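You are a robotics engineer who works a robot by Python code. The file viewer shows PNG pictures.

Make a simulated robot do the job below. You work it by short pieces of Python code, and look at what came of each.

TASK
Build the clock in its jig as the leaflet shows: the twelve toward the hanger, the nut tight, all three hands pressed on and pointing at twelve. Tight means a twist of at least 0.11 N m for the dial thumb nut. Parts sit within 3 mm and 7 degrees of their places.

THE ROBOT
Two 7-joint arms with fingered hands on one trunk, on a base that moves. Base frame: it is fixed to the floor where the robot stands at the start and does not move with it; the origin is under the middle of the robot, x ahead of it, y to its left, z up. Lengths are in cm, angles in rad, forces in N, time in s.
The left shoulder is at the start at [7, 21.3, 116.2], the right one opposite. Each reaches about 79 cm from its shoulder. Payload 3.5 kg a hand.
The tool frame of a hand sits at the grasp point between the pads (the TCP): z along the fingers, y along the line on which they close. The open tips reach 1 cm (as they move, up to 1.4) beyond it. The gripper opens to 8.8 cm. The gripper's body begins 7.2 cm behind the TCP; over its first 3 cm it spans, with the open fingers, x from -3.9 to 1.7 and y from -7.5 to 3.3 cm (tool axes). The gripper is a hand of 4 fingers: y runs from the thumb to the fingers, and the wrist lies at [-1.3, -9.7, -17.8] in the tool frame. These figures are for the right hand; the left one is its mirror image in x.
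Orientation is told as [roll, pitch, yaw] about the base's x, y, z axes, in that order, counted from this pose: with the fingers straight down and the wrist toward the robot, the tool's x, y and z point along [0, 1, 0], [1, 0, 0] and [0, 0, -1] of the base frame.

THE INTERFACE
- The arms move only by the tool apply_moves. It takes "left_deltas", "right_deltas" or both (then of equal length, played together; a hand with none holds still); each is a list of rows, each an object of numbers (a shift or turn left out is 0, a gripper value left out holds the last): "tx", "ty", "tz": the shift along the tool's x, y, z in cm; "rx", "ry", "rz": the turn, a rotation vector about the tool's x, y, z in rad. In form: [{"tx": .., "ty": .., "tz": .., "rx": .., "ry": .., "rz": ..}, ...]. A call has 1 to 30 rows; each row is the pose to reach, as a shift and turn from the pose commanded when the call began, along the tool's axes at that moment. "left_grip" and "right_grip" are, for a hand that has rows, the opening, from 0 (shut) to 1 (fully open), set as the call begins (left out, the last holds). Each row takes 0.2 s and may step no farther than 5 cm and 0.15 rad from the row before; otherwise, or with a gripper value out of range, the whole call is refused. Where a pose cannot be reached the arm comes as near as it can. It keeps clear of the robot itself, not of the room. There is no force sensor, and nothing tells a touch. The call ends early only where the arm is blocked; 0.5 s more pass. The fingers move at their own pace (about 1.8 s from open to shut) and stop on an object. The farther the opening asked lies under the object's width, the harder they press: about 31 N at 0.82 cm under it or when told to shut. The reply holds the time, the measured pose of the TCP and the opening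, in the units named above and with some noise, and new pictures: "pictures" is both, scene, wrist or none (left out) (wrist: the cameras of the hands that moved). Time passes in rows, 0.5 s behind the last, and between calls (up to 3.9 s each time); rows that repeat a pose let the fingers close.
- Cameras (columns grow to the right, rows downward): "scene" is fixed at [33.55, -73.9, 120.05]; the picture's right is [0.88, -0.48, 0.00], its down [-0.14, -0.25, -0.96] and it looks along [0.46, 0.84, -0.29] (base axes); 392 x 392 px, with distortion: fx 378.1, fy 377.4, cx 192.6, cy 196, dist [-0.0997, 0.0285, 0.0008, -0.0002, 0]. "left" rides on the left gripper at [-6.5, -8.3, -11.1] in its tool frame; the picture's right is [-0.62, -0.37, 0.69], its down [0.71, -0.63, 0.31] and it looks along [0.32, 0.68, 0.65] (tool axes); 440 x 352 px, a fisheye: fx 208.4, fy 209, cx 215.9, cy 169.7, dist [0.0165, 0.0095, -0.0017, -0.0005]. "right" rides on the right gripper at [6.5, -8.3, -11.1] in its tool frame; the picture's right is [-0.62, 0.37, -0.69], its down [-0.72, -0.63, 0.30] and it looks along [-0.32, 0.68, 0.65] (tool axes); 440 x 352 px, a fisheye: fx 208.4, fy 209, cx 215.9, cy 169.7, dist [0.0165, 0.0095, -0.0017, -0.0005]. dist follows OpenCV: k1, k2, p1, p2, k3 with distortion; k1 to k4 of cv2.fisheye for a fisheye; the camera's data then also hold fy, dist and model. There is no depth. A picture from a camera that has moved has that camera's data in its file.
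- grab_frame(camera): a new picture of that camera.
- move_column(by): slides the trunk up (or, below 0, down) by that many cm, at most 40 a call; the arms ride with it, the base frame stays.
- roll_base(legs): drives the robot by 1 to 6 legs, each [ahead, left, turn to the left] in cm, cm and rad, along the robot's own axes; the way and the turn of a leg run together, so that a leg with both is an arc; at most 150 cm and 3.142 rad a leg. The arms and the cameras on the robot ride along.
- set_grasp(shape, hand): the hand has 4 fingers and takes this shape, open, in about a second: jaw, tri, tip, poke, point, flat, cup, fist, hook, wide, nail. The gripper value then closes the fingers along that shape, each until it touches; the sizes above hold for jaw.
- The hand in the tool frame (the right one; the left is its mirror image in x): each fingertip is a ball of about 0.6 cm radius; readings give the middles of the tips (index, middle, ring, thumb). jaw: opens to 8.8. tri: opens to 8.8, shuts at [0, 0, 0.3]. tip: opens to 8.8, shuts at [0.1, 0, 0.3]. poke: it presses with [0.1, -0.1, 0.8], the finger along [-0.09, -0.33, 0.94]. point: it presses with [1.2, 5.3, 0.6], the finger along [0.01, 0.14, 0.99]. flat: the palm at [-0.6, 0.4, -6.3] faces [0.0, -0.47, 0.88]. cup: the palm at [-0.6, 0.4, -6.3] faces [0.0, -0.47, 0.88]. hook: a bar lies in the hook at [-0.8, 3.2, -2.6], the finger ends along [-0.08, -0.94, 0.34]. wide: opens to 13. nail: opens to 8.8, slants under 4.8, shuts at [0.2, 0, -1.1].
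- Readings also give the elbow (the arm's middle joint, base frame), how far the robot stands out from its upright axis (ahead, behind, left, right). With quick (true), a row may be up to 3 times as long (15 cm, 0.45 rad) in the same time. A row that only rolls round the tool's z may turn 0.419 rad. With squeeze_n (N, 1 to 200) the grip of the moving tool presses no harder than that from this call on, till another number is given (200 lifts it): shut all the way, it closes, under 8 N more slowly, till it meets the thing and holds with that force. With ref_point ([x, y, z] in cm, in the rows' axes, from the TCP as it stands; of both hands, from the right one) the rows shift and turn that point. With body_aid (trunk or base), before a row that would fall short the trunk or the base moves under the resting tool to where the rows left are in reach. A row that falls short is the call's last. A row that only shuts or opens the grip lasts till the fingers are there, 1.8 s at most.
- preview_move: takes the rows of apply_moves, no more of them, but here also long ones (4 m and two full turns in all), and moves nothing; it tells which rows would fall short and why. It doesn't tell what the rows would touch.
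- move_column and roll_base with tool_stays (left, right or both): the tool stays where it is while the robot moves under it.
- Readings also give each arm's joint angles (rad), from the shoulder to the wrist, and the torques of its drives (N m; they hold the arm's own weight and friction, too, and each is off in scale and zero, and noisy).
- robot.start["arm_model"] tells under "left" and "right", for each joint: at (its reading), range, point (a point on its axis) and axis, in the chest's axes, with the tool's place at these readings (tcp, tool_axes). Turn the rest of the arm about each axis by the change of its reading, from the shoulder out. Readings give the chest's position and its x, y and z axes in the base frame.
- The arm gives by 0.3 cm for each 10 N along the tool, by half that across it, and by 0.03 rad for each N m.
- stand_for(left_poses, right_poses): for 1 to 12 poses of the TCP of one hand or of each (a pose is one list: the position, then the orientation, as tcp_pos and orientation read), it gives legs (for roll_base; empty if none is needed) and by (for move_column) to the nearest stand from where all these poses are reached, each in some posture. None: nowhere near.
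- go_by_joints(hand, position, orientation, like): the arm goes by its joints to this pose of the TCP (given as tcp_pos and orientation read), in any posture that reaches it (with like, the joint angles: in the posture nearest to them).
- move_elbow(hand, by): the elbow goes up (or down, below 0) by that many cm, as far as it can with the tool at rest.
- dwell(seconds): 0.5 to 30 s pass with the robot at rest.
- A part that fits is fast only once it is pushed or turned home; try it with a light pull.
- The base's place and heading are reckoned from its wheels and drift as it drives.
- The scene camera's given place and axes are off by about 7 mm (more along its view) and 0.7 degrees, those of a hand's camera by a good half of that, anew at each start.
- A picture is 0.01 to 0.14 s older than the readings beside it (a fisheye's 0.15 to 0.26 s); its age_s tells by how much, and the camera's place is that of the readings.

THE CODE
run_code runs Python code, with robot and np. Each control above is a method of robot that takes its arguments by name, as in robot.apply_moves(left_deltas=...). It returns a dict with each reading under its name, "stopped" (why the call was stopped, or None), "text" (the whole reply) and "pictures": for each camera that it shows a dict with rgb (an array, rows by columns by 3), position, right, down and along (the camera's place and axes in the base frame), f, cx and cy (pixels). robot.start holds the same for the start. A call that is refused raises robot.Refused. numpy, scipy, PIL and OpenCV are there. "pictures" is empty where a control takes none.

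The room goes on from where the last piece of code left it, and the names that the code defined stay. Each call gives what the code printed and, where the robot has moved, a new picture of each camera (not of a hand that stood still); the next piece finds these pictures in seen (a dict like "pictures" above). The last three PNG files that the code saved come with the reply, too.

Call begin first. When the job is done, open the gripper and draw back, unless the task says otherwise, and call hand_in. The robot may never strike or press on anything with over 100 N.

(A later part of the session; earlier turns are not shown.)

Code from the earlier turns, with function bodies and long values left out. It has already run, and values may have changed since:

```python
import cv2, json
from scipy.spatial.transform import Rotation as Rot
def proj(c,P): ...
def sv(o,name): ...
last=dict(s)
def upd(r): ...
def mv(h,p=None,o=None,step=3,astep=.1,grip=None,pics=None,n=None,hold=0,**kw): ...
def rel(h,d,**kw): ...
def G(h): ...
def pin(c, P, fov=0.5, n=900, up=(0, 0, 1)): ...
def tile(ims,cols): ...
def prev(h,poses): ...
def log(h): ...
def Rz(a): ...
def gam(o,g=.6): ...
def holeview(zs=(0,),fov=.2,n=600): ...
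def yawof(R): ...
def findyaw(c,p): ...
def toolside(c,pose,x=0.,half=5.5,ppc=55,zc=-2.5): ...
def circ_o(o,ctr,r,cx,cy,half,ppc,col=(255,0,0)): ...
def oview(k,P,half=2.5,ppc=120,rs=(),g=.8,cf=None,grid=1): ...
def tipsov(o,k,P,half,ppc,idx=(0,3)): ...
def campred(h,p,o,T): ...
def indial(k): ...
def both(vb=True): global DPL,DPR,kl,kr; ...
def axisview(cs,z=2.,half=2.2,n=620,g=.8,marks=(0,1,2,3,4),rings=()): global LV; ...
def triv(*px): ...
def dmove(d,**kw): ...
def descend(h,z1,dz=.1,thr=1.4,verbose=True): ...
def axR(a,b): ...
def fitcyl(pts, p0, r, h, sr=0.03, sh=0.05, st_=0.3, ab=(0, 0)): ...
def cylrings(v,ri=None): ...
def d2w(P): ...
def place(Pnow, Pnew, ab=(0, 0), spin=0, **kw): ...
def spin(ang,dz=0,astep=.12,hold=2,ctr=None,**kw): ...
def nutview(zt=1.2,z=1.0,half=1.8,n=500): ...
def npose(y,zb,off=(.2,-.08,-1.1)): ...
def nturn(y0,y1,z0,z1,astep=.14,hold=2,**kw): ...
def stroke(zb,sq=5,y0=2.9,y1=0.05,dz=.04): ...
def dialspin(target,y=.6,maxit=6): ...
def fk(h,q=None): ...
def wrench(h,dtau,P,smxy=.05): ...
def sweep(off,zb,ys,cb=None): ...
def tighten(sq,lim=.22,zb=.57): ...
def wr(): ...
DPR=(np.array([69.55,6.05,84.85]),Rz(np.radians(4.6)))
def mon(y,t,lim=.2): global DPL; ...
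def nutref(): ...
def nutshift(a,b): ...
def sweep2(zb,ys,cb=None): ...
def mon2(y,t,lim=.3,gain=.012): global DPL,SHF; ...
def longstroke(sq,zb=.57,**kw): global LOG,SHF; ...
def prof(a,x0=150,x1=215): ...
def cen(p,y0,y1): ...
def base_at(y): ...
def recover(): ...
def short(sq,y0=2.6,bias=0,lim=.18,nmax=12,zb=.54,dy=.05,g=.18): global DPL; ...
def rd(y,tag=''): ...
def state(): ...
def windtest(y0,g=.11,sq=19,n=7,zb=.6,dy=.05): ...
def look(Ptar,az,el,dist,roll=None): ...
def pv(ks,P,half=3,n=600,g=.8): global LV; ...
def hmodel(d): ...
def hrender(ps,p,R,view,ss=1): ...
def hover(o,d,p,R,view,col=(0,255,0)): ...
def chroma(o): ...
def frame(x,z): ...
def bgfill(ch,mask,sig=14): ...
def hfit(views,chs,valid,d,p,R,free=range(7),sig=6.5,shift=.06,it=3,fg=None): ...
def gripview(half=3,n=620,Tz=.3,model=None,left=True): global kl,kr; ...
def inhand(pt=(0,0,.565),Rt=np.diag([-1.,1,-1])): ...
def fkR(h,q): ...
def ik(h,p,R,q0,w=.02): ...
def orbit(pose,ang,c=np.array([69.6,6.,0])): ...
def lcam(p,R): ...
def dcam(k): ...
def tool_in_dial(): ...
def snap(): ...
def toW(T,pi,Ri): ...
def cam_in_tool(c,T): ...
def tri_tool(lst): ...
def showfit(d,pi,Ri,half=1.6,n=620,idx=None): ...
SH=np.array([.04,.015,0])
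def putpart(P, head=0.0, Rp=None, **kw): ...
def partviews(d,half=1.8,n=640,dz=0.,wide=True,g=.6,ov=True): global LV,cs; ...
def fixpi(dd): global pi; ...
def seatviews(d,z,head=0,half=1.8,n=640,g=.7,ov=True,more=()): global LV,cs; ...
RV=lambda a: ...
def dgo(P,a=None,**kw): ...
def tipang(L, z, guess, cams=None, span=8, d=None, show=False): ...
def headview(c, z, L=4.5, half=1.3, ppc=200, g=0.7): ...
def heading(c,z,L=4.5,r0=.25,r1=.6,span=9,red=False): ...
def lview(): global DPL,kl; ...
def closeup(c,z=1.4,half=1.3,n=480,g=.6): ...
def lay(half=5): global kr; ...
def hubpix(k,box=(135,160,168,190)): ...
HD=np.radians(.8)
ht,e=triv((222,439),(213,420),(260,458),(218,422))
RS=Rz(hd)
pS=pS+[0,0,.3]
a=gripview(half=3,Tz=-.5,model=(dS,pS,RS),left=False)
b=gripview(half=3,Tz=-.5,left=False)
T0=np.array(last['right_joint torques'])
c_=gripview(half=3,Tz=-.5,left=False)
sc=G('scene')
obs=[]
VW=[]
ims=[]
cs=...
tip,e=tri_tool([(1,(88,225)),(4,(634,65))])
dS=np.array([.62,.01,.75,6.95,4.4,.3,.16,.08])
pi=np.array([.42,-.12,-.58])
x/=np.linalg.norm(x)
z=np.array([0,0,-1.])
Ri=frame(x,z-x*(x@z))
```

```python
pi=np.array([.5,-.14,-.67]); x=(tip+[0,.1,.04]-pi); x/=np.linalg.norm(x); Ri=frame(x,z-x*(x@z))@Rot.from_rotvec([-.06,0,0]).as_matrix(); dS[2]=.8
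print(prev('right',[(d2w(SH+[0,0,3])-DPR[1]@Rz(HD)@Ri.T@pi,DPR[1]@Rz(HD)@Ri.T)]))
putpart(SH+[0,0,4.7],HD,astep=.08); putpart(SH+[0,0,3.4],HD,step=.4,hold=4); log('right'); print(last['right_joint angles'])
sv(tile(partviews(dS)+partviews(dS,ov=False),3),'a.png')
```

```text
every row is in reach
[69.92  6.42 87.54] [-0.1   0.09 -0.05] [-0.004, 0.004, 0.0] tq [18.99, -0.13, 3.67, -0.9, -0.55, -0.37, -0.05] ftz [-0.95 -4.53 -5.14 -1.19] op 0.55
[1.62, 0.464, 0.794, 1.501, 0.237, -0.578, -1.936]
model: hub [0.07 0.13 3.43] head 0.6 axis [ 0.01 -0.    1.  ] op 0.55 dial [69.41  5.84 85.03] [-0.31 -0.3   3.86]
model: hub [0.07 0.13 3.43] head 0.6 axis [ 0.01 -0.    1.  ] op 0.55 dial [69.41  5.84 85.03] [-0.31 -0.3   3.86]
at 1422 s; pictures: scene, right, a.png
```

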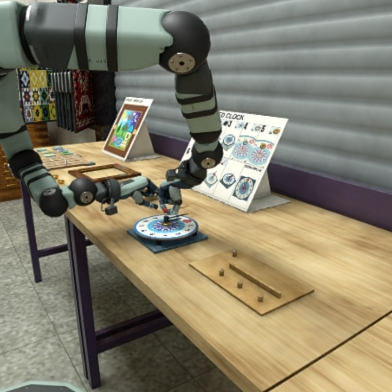

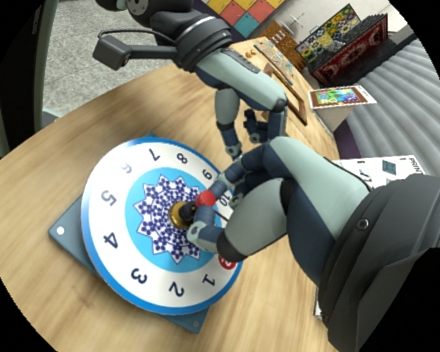

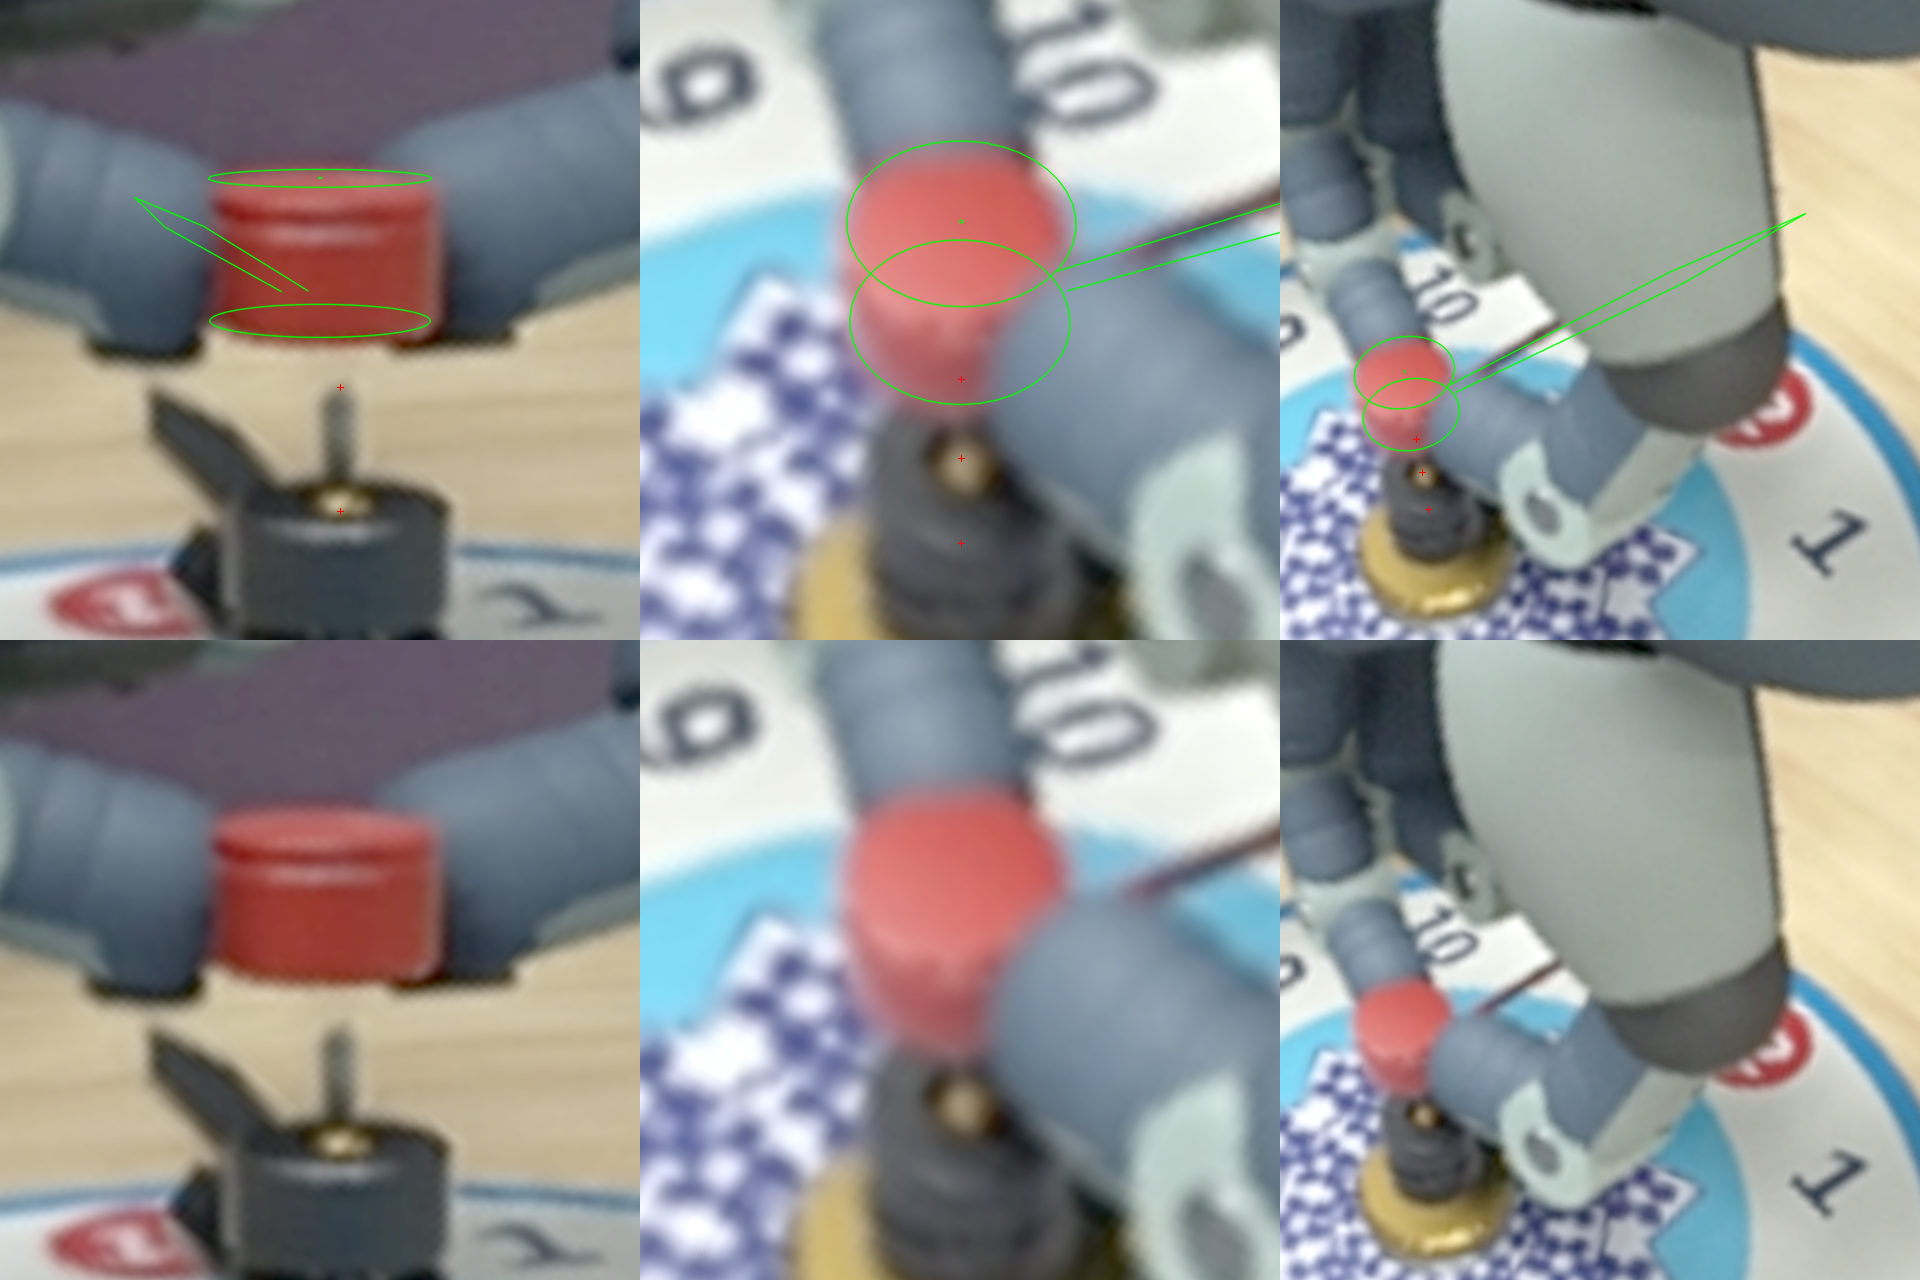

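```python
fixpi([.04,-.045,-.02]); Ri=Ri@Rot.from_rotvec([0,-np.radians(5.5),0]).as_matrix()
putpart(SH+[0,0,3.3],HD,astep=.05,hold=3); log('right')
sv(tile(partviews(dS,half=1.5)+partviews(dS,half=1.5,ov=False),3),'a.png')
```

```text
[69.79  6.34 87.4 ] [-0.17 -0.18 -0.06] [-0.001, 0.003, 0.001] tq [19.06, -0.26, 3.56, -1.27, -0.53, -0.43, -0.07] ftz [-0.95 -4.53 -5.14 -1.19] op 0.55
model: hub [0.   0.02 3.31] head 0.9 axis [-0. -0.  1.] op 0.55 dial [69.4   5.84 85.03] [-0.3  -0.3   3.86]
model: hub [0.   0.02 3.31] head 0.9 axis [-0. -0.  1.] op 0.55 dial [69.4   5.84 85.03] [-0.31 -0.3   3.86]
at 1424 s; pictures: scene, right, a.png
```

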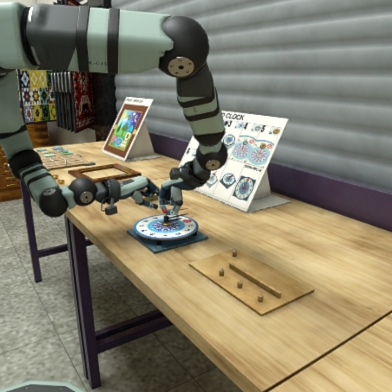

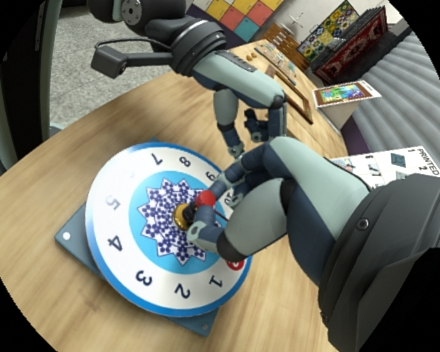

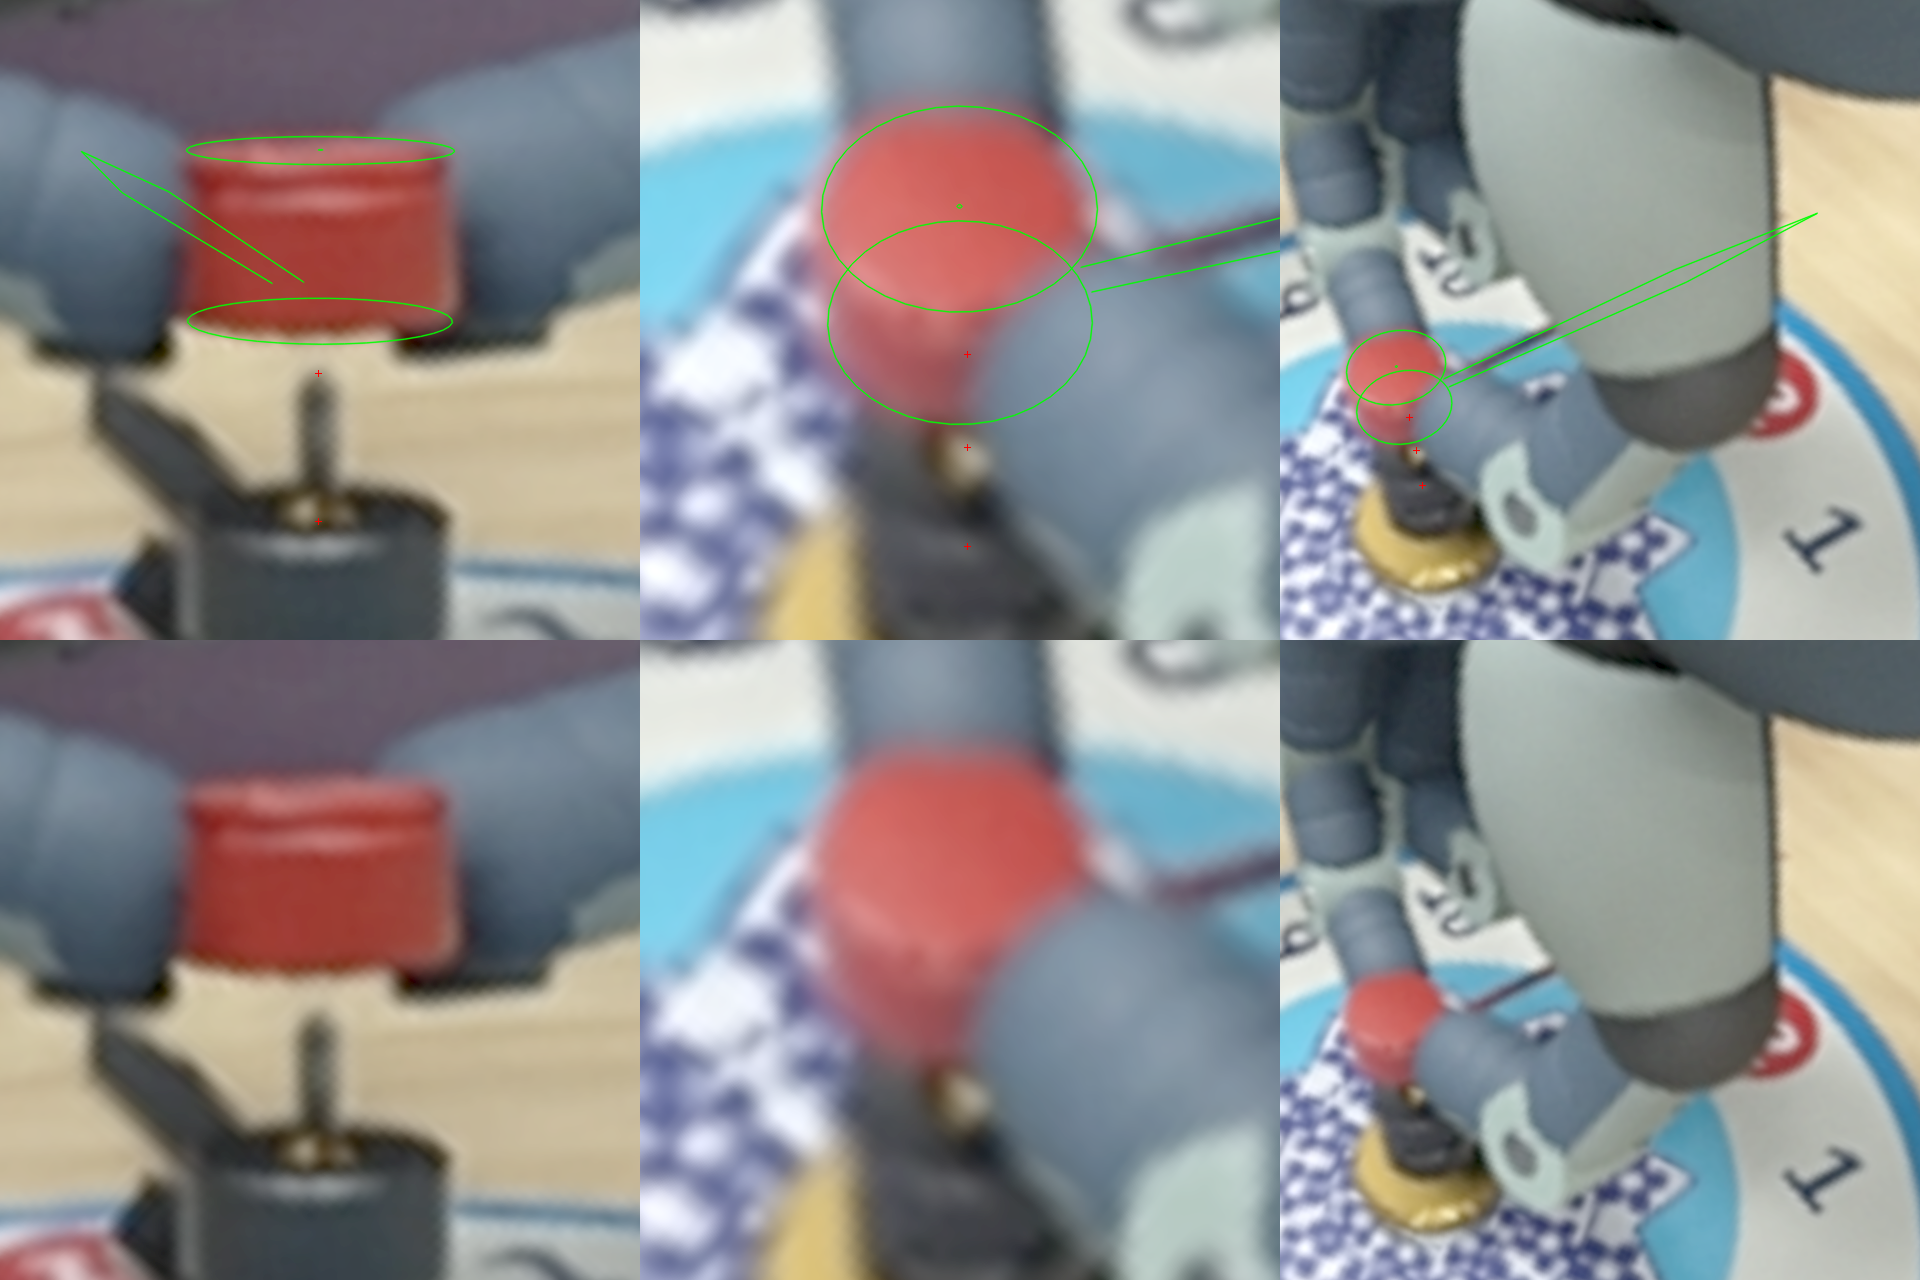

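```python
fixpi([-.035,0,.02]); dmove([.06,0,-.1],hold=2); T0=np.array(last['right_joint torques']); ims=[]
for i in range(10):
    dmove([0,0,-.1],hold=2); dT=np.array(last['right_joint torques'])-T0; print(i,dT[:4])
    if i in (1,4,6,8,9) or dT[0]<-1.5: ims+=partviews(dS,wide=False,half=1.4,n=480)[:2 if i==4 else 1]
    if dT[0]<-1.5: break
sv(tile(ims,4),'a.png')
```

```text
0 [0.34 0.12 0.06 0.12]
1 [0.53 0.26 0.07 0.15]
model: hub [0.05 0.01 3.04] head 0.9 axis [-0. -0.  1.] op 0.55 dial [69.41  5.84 85.03] [-0.3  -0.31  3.87]
2 [ 0.13 -0.03  0.09  0.52]
3 [ 0.04  0.13 -0.09  0.4 ]
4 [0.14 0.22 0.02 0.32]
model: hub [ 0.02 -0.02  2.75] head 0.9 axis [-0. -0.  1.] op 0.55 dial [69.38  5.83 85.02] [-0.3  -0.31  3.87]
5 [ 0.2   0.19 -0.02  0.27]
6 [-0.2   0.03 -0.65  0.34]
model: hub [ 0.03 -0.06  2.57] head 0.9 axis [-0. -0.  1.] op 0.56 dial [69.39  5.81 85.02] [-0.28 -0.31  3.88]
7 [-0.79  0.33 -0.55  0.48]
8 [-2.02  0.08 -1.37  0.29]
model: hub [ 0.08 -0.06  2.52] head 0.9 axis [-0. -0.  1.] op 0.6 dial [69.41  5.78 85.  ] [-0.26 -0.3   3.88]
at 1431 s; pictures: scene, right, a.png
```

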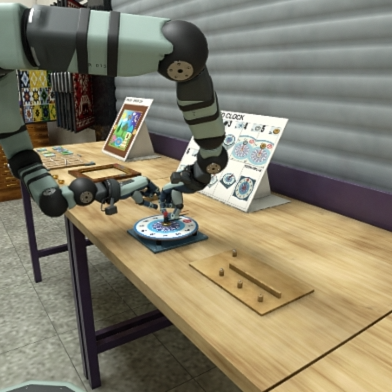

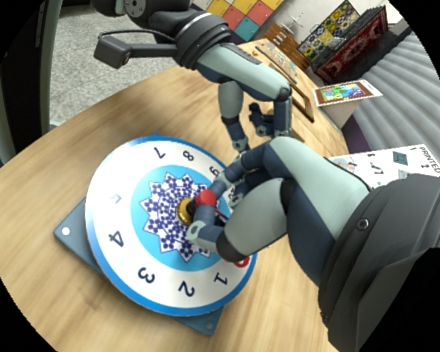

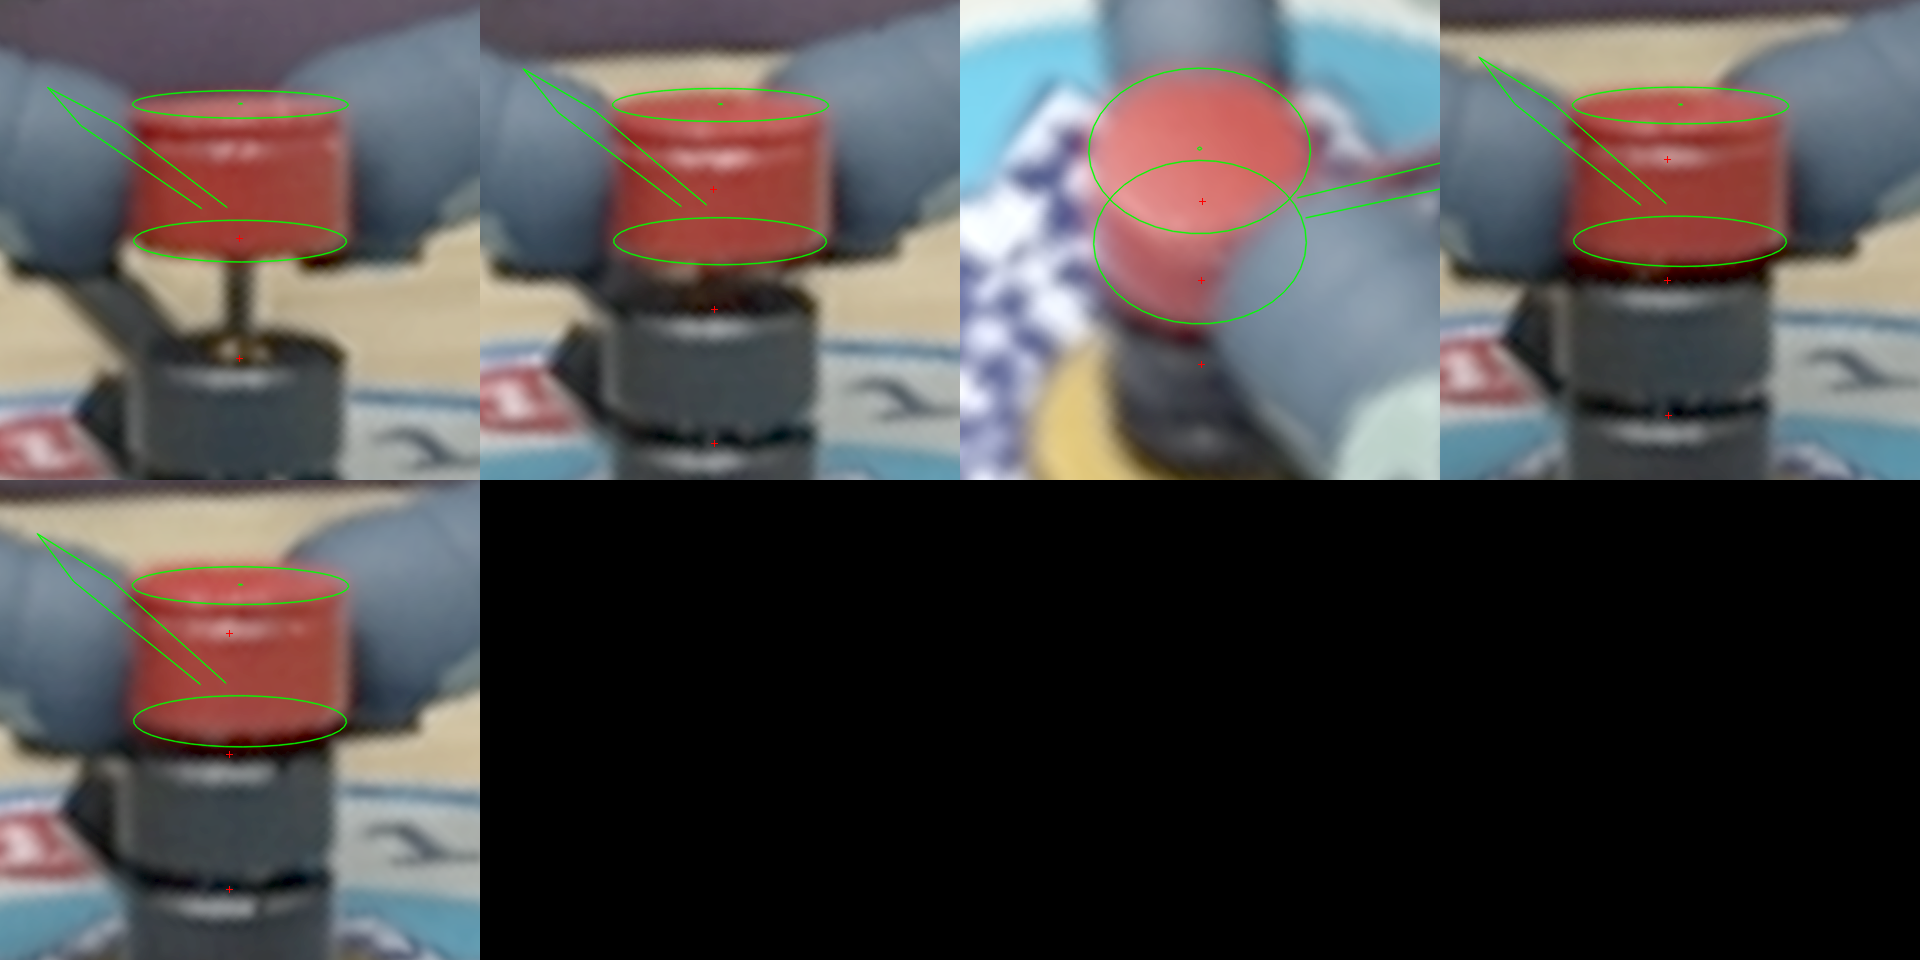

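```python
dmove([0,.06,.05],hold=2)
a=partviews(dS,half=2.2,n=800); b=partviews(dS,half=2.2,n=800,ov=False)
sv(tile([a[2],b[2]],2),'a.png'); sv(tile([a[0],b[0]],2),'b.png')
```

```text
model: hub [ 0.07 -0.05  2.54] head 0.9 axis [-0. -0.  1.] op 0.55 dial [69.38  5.8  85.03] [-0.29 -0.32  3.87]
model: hub [ 0.07 -0.05  2.54] head 0.9 axis [-0. -0.  1.] op 0.55 dial [69.38  5.8  85.03] [-0.29 -0.32  3.87]
at 1431 s; pictures: scene, a.png, b.png
```

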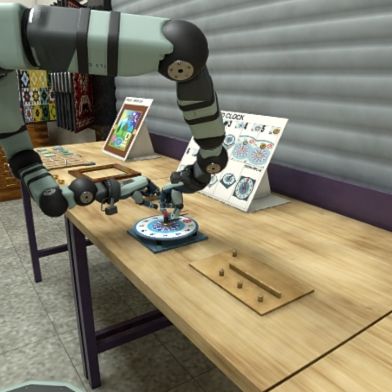

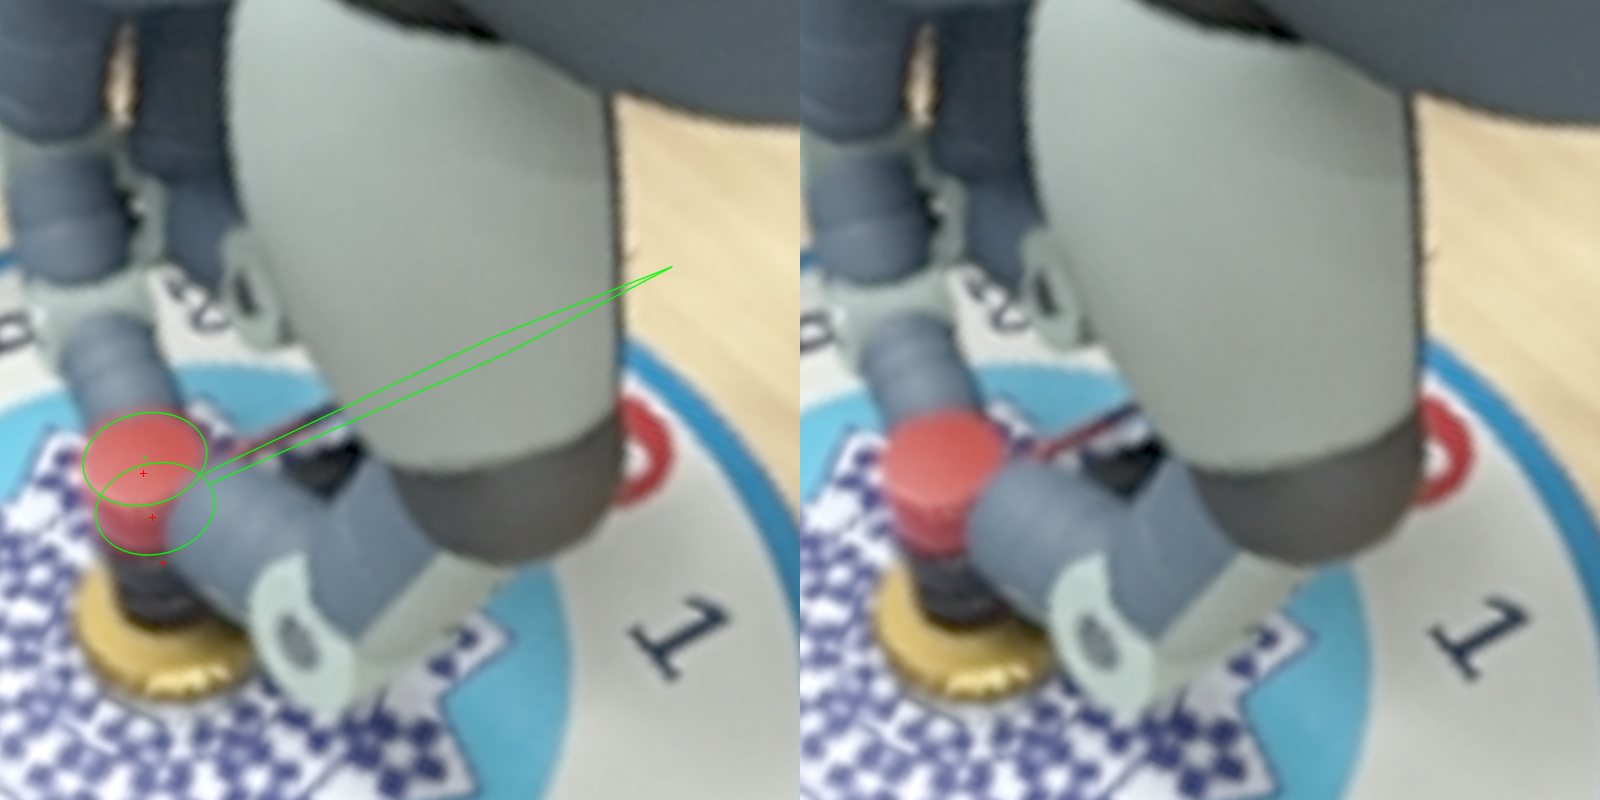

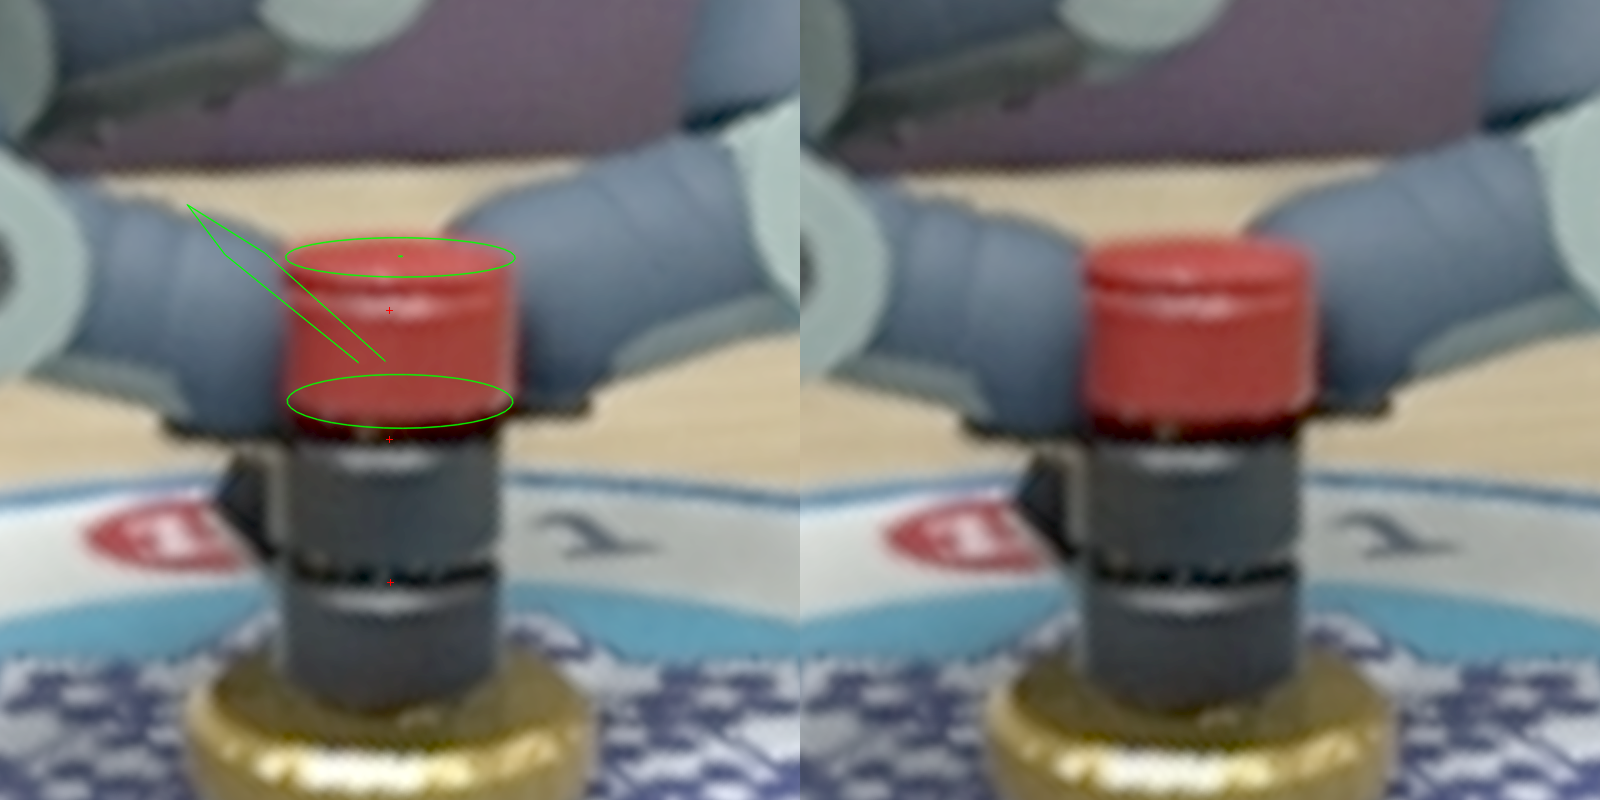

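```python
dmove([0,.03,.12],hold=2); print(np.array(last['right_joint torques'])-T0)
mv('right',grip=.3,hold=8); c=lview(); ims=[closeup(c,z=2.6,half=1.7)]
dmove([0,0,3.5],step=.6); dgo([-1,0,6.2],np.pi/2+.5,step=1,astep=.1,hold=4)
a=seatviews(dS,2.45,head=0.8,half=2.2,n=800); b=seatviews(dS,2.45,head=0.8,half=2.2,n=800,ov=False)
sv(tile([a[0],a[2],b[0],b[2]],2),'a.png')
```

```text
[-1.42 -0.02 -0.53  1.03  0.26 -0.03  0.01]
dial [69.38  5.82 85.03] [-0.31 -0.3   3.85]
dial [69.38  5.82 85.03] [-0.31 -0.3   3.86]
at 1439 s; pictures: scene, right, a.png
```

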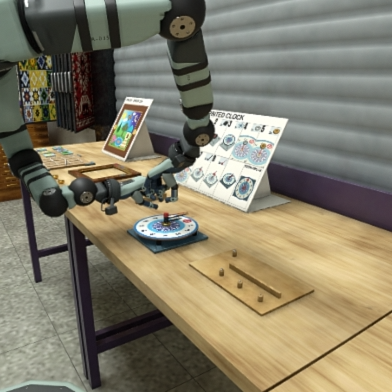

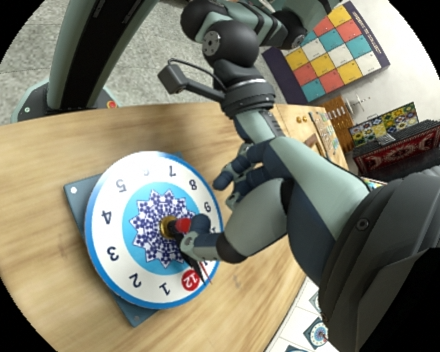

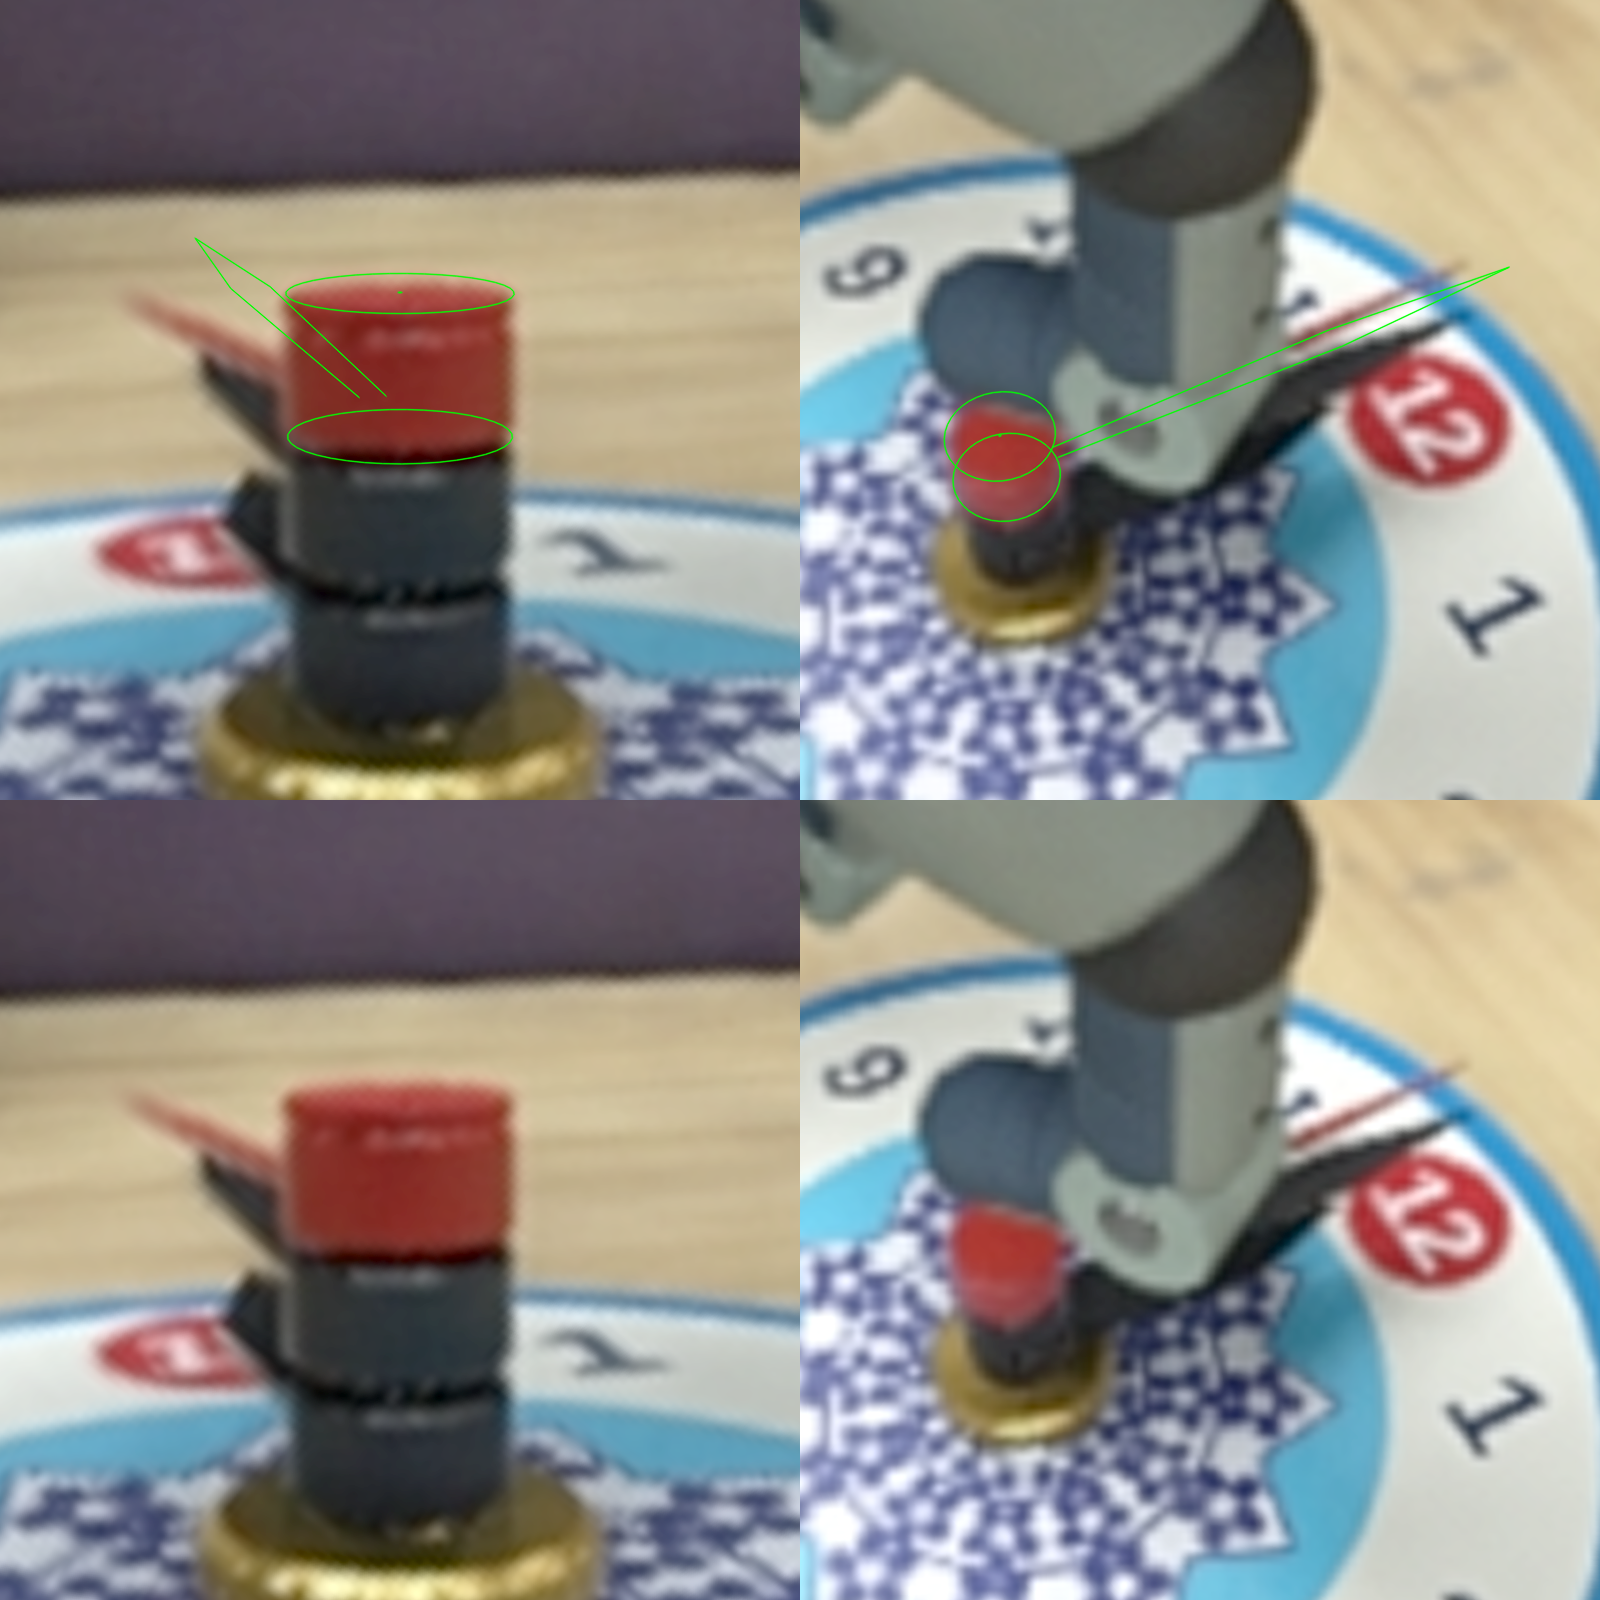

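```python
P,e=triv((118,288),None,(672,261)); print(P,e,np.degrees(np.arctan2(P[1]-SH[1],P[0]-SH[0])),np.linalg.norm((P-SH)[:2]))
zt=P[2]; print(heading(cs[0],zt+.06,L=6.9,r0=.9,r1=1.8,span=14,red=True))
dgo([-1,0,7.5],np.pi/2,step=1,astep=.1); upd(robot.set_grasp(shape='tip',hand='right')); mv('right',grip=.36,hold=6); ft=np.array(last['right_fingertips'])[[0,3]]; print(ft.tolist())
zb=zt+.1+.08
dgo([5.3,1.85-ft[0,1],6.5],step=1.5); dgo([5.3,1.85-ft[0,1],zb+.33],step=.6,hold=3); log('right')
a=seatviews(dS,2.42,head=7,half=2.2,n=800); print(tool_in_dial()[0])
sv(tile([a[0],a[2]],2),'a.png')
```

```text
[6.91 0.76 2.1 ] [0.5, 0.4] 6.199091898456953 6.913159073221308
-10.47
[[0.05, 2.16, 0.31], [-0.02, -2.22, 0.16]]
[74.9   6.24 87.55] [-0.12 -0.1  -0.1 ] [-0.003, 0.0, 0.004] tq [19.33, -0.15, 3.58, -1.25, -0.6, -0.25, -0.04] ftz [ 0.31 -3.87 -4.65  0.16] op 3.17
dial [69.38  5.81 85.03] [-0.31 -0.3   3.85]
[ 5.35 -0.26  2.68]
at 1448 s; pictures: scene, right, a.png
```

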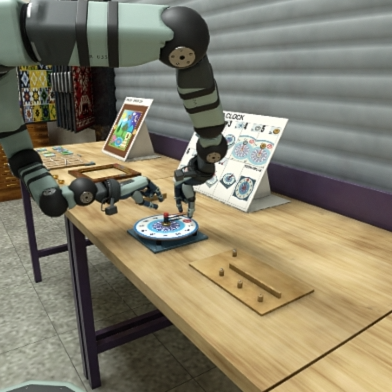

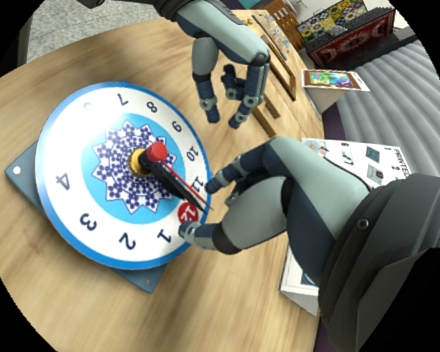

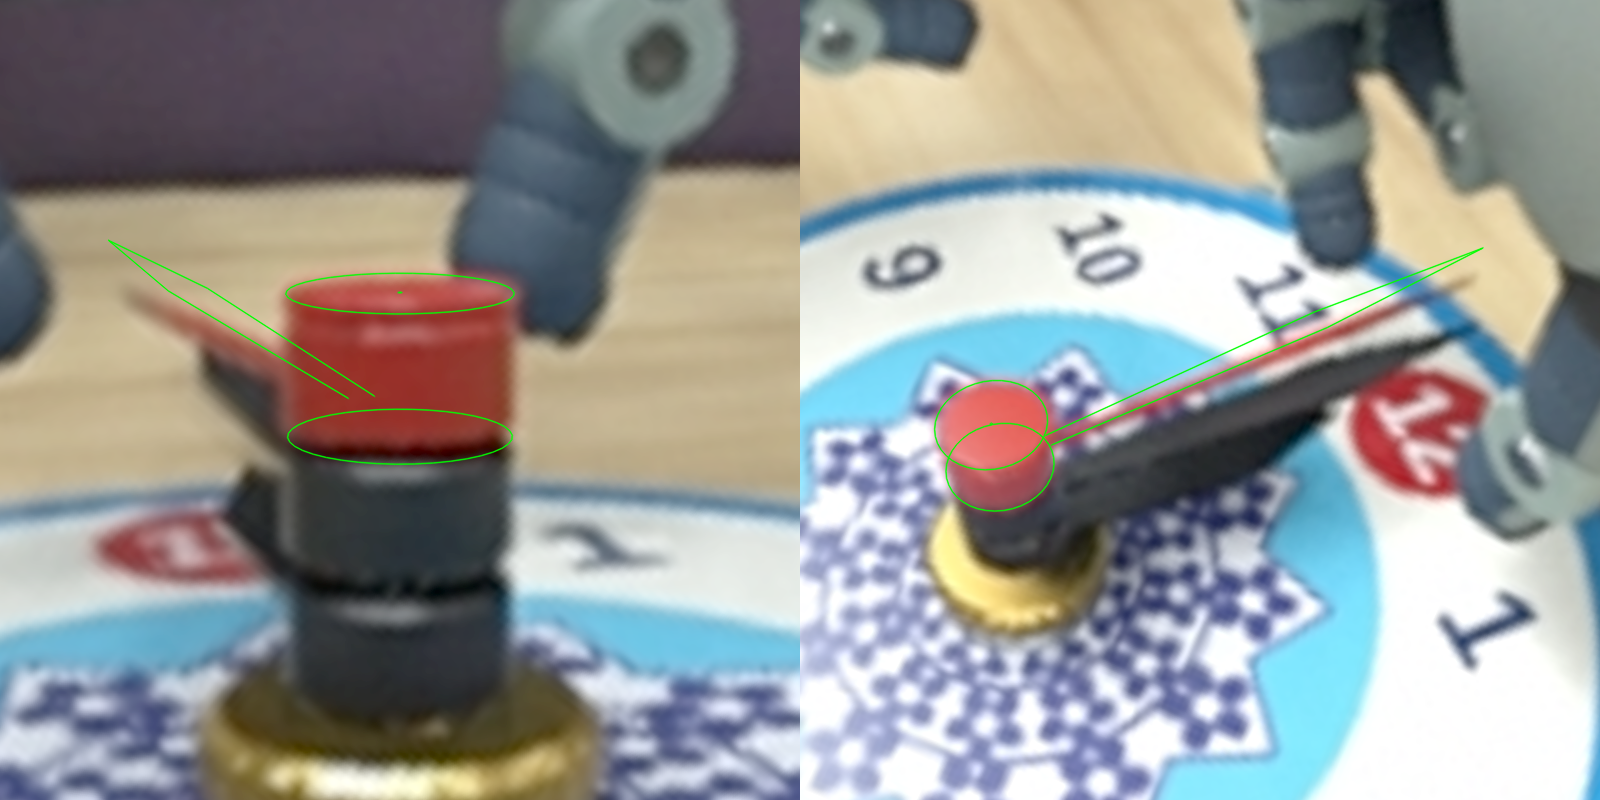

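```python
def redhead(c,zt,r0=5.2,r1=6.1,lo=-1.5,hi=11,zr=2.45):
    A=np.radians(np.linspace(lo,hi,126)); rs=np.linspace(r0,r1,8); zs=zr+(zt-zr)*rs/6.9
    Q=np.stack([rs[:,None]*np.cos(A),rs[:,None]*np.sin(A),zs[:,None]+0*A],-1)+[SH[0],SH[1],0]
    uv=proj(c,Q).astype(np.float32); o=cv2.remap(c['rgb'],uv[...,0],uv[...,1],cv2.INTER_CUBIC).astype(float)
    v=((o[...,0]-o[...,1])/(o.sum(-1)+30)).mean(0); i=v.argmax(); th=v[i]-.5*(v[i]-np.median(v)); a=b=i
    while a>0 and v[a-1]>th: a-=1
    while b<125 and v[b+1]>th: b+=1
    w=v[a:b+1]-th; return round(float(np.degrees((A[a:b+1]*w).sum()/w.sum())),2)
print(redhead(cs[0],2.1),redhead(cs[1],2.1,3.0,4.4,-6,12))
dmove([0,-.55,0],step=.2,hold=3); ims=[]
for i in range(9):
    cs=both(vb=False); hl,hr=redhead(cs[0],2.1),redhead(cs[1],2.1,3.0,4.4,-6,12); print(i,tool_in_dial()[0],hl,hr); ims.append(closeup(cs[0],z=2.6,half=2.2))
    if hr<3: break
    dmove([0,-.09,0],step=.05,hold=3)
sv(tile(ims,4),'a.png')
```

```text
5.75 6.3
0 [ 5.34 -0.79  2.63] 5.76 6.31
1 [ 5.28 -0.87  2.75] 5.87 6.29
2 [ 5.41 -0.93  2.77] 5.88 6.03
3 [ 5.34 -1.05  2.7 ] 5.15 6.36
4 [ 5.3  -1.15  2.74] 4.2 4.93
5 [ 5.25 -1.27  2.74] 2.9 3.04
6 [ 5.49 -1.33  2.93] 2.15 1.48
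at 1456 s; pictures: scene, right, a.png
```

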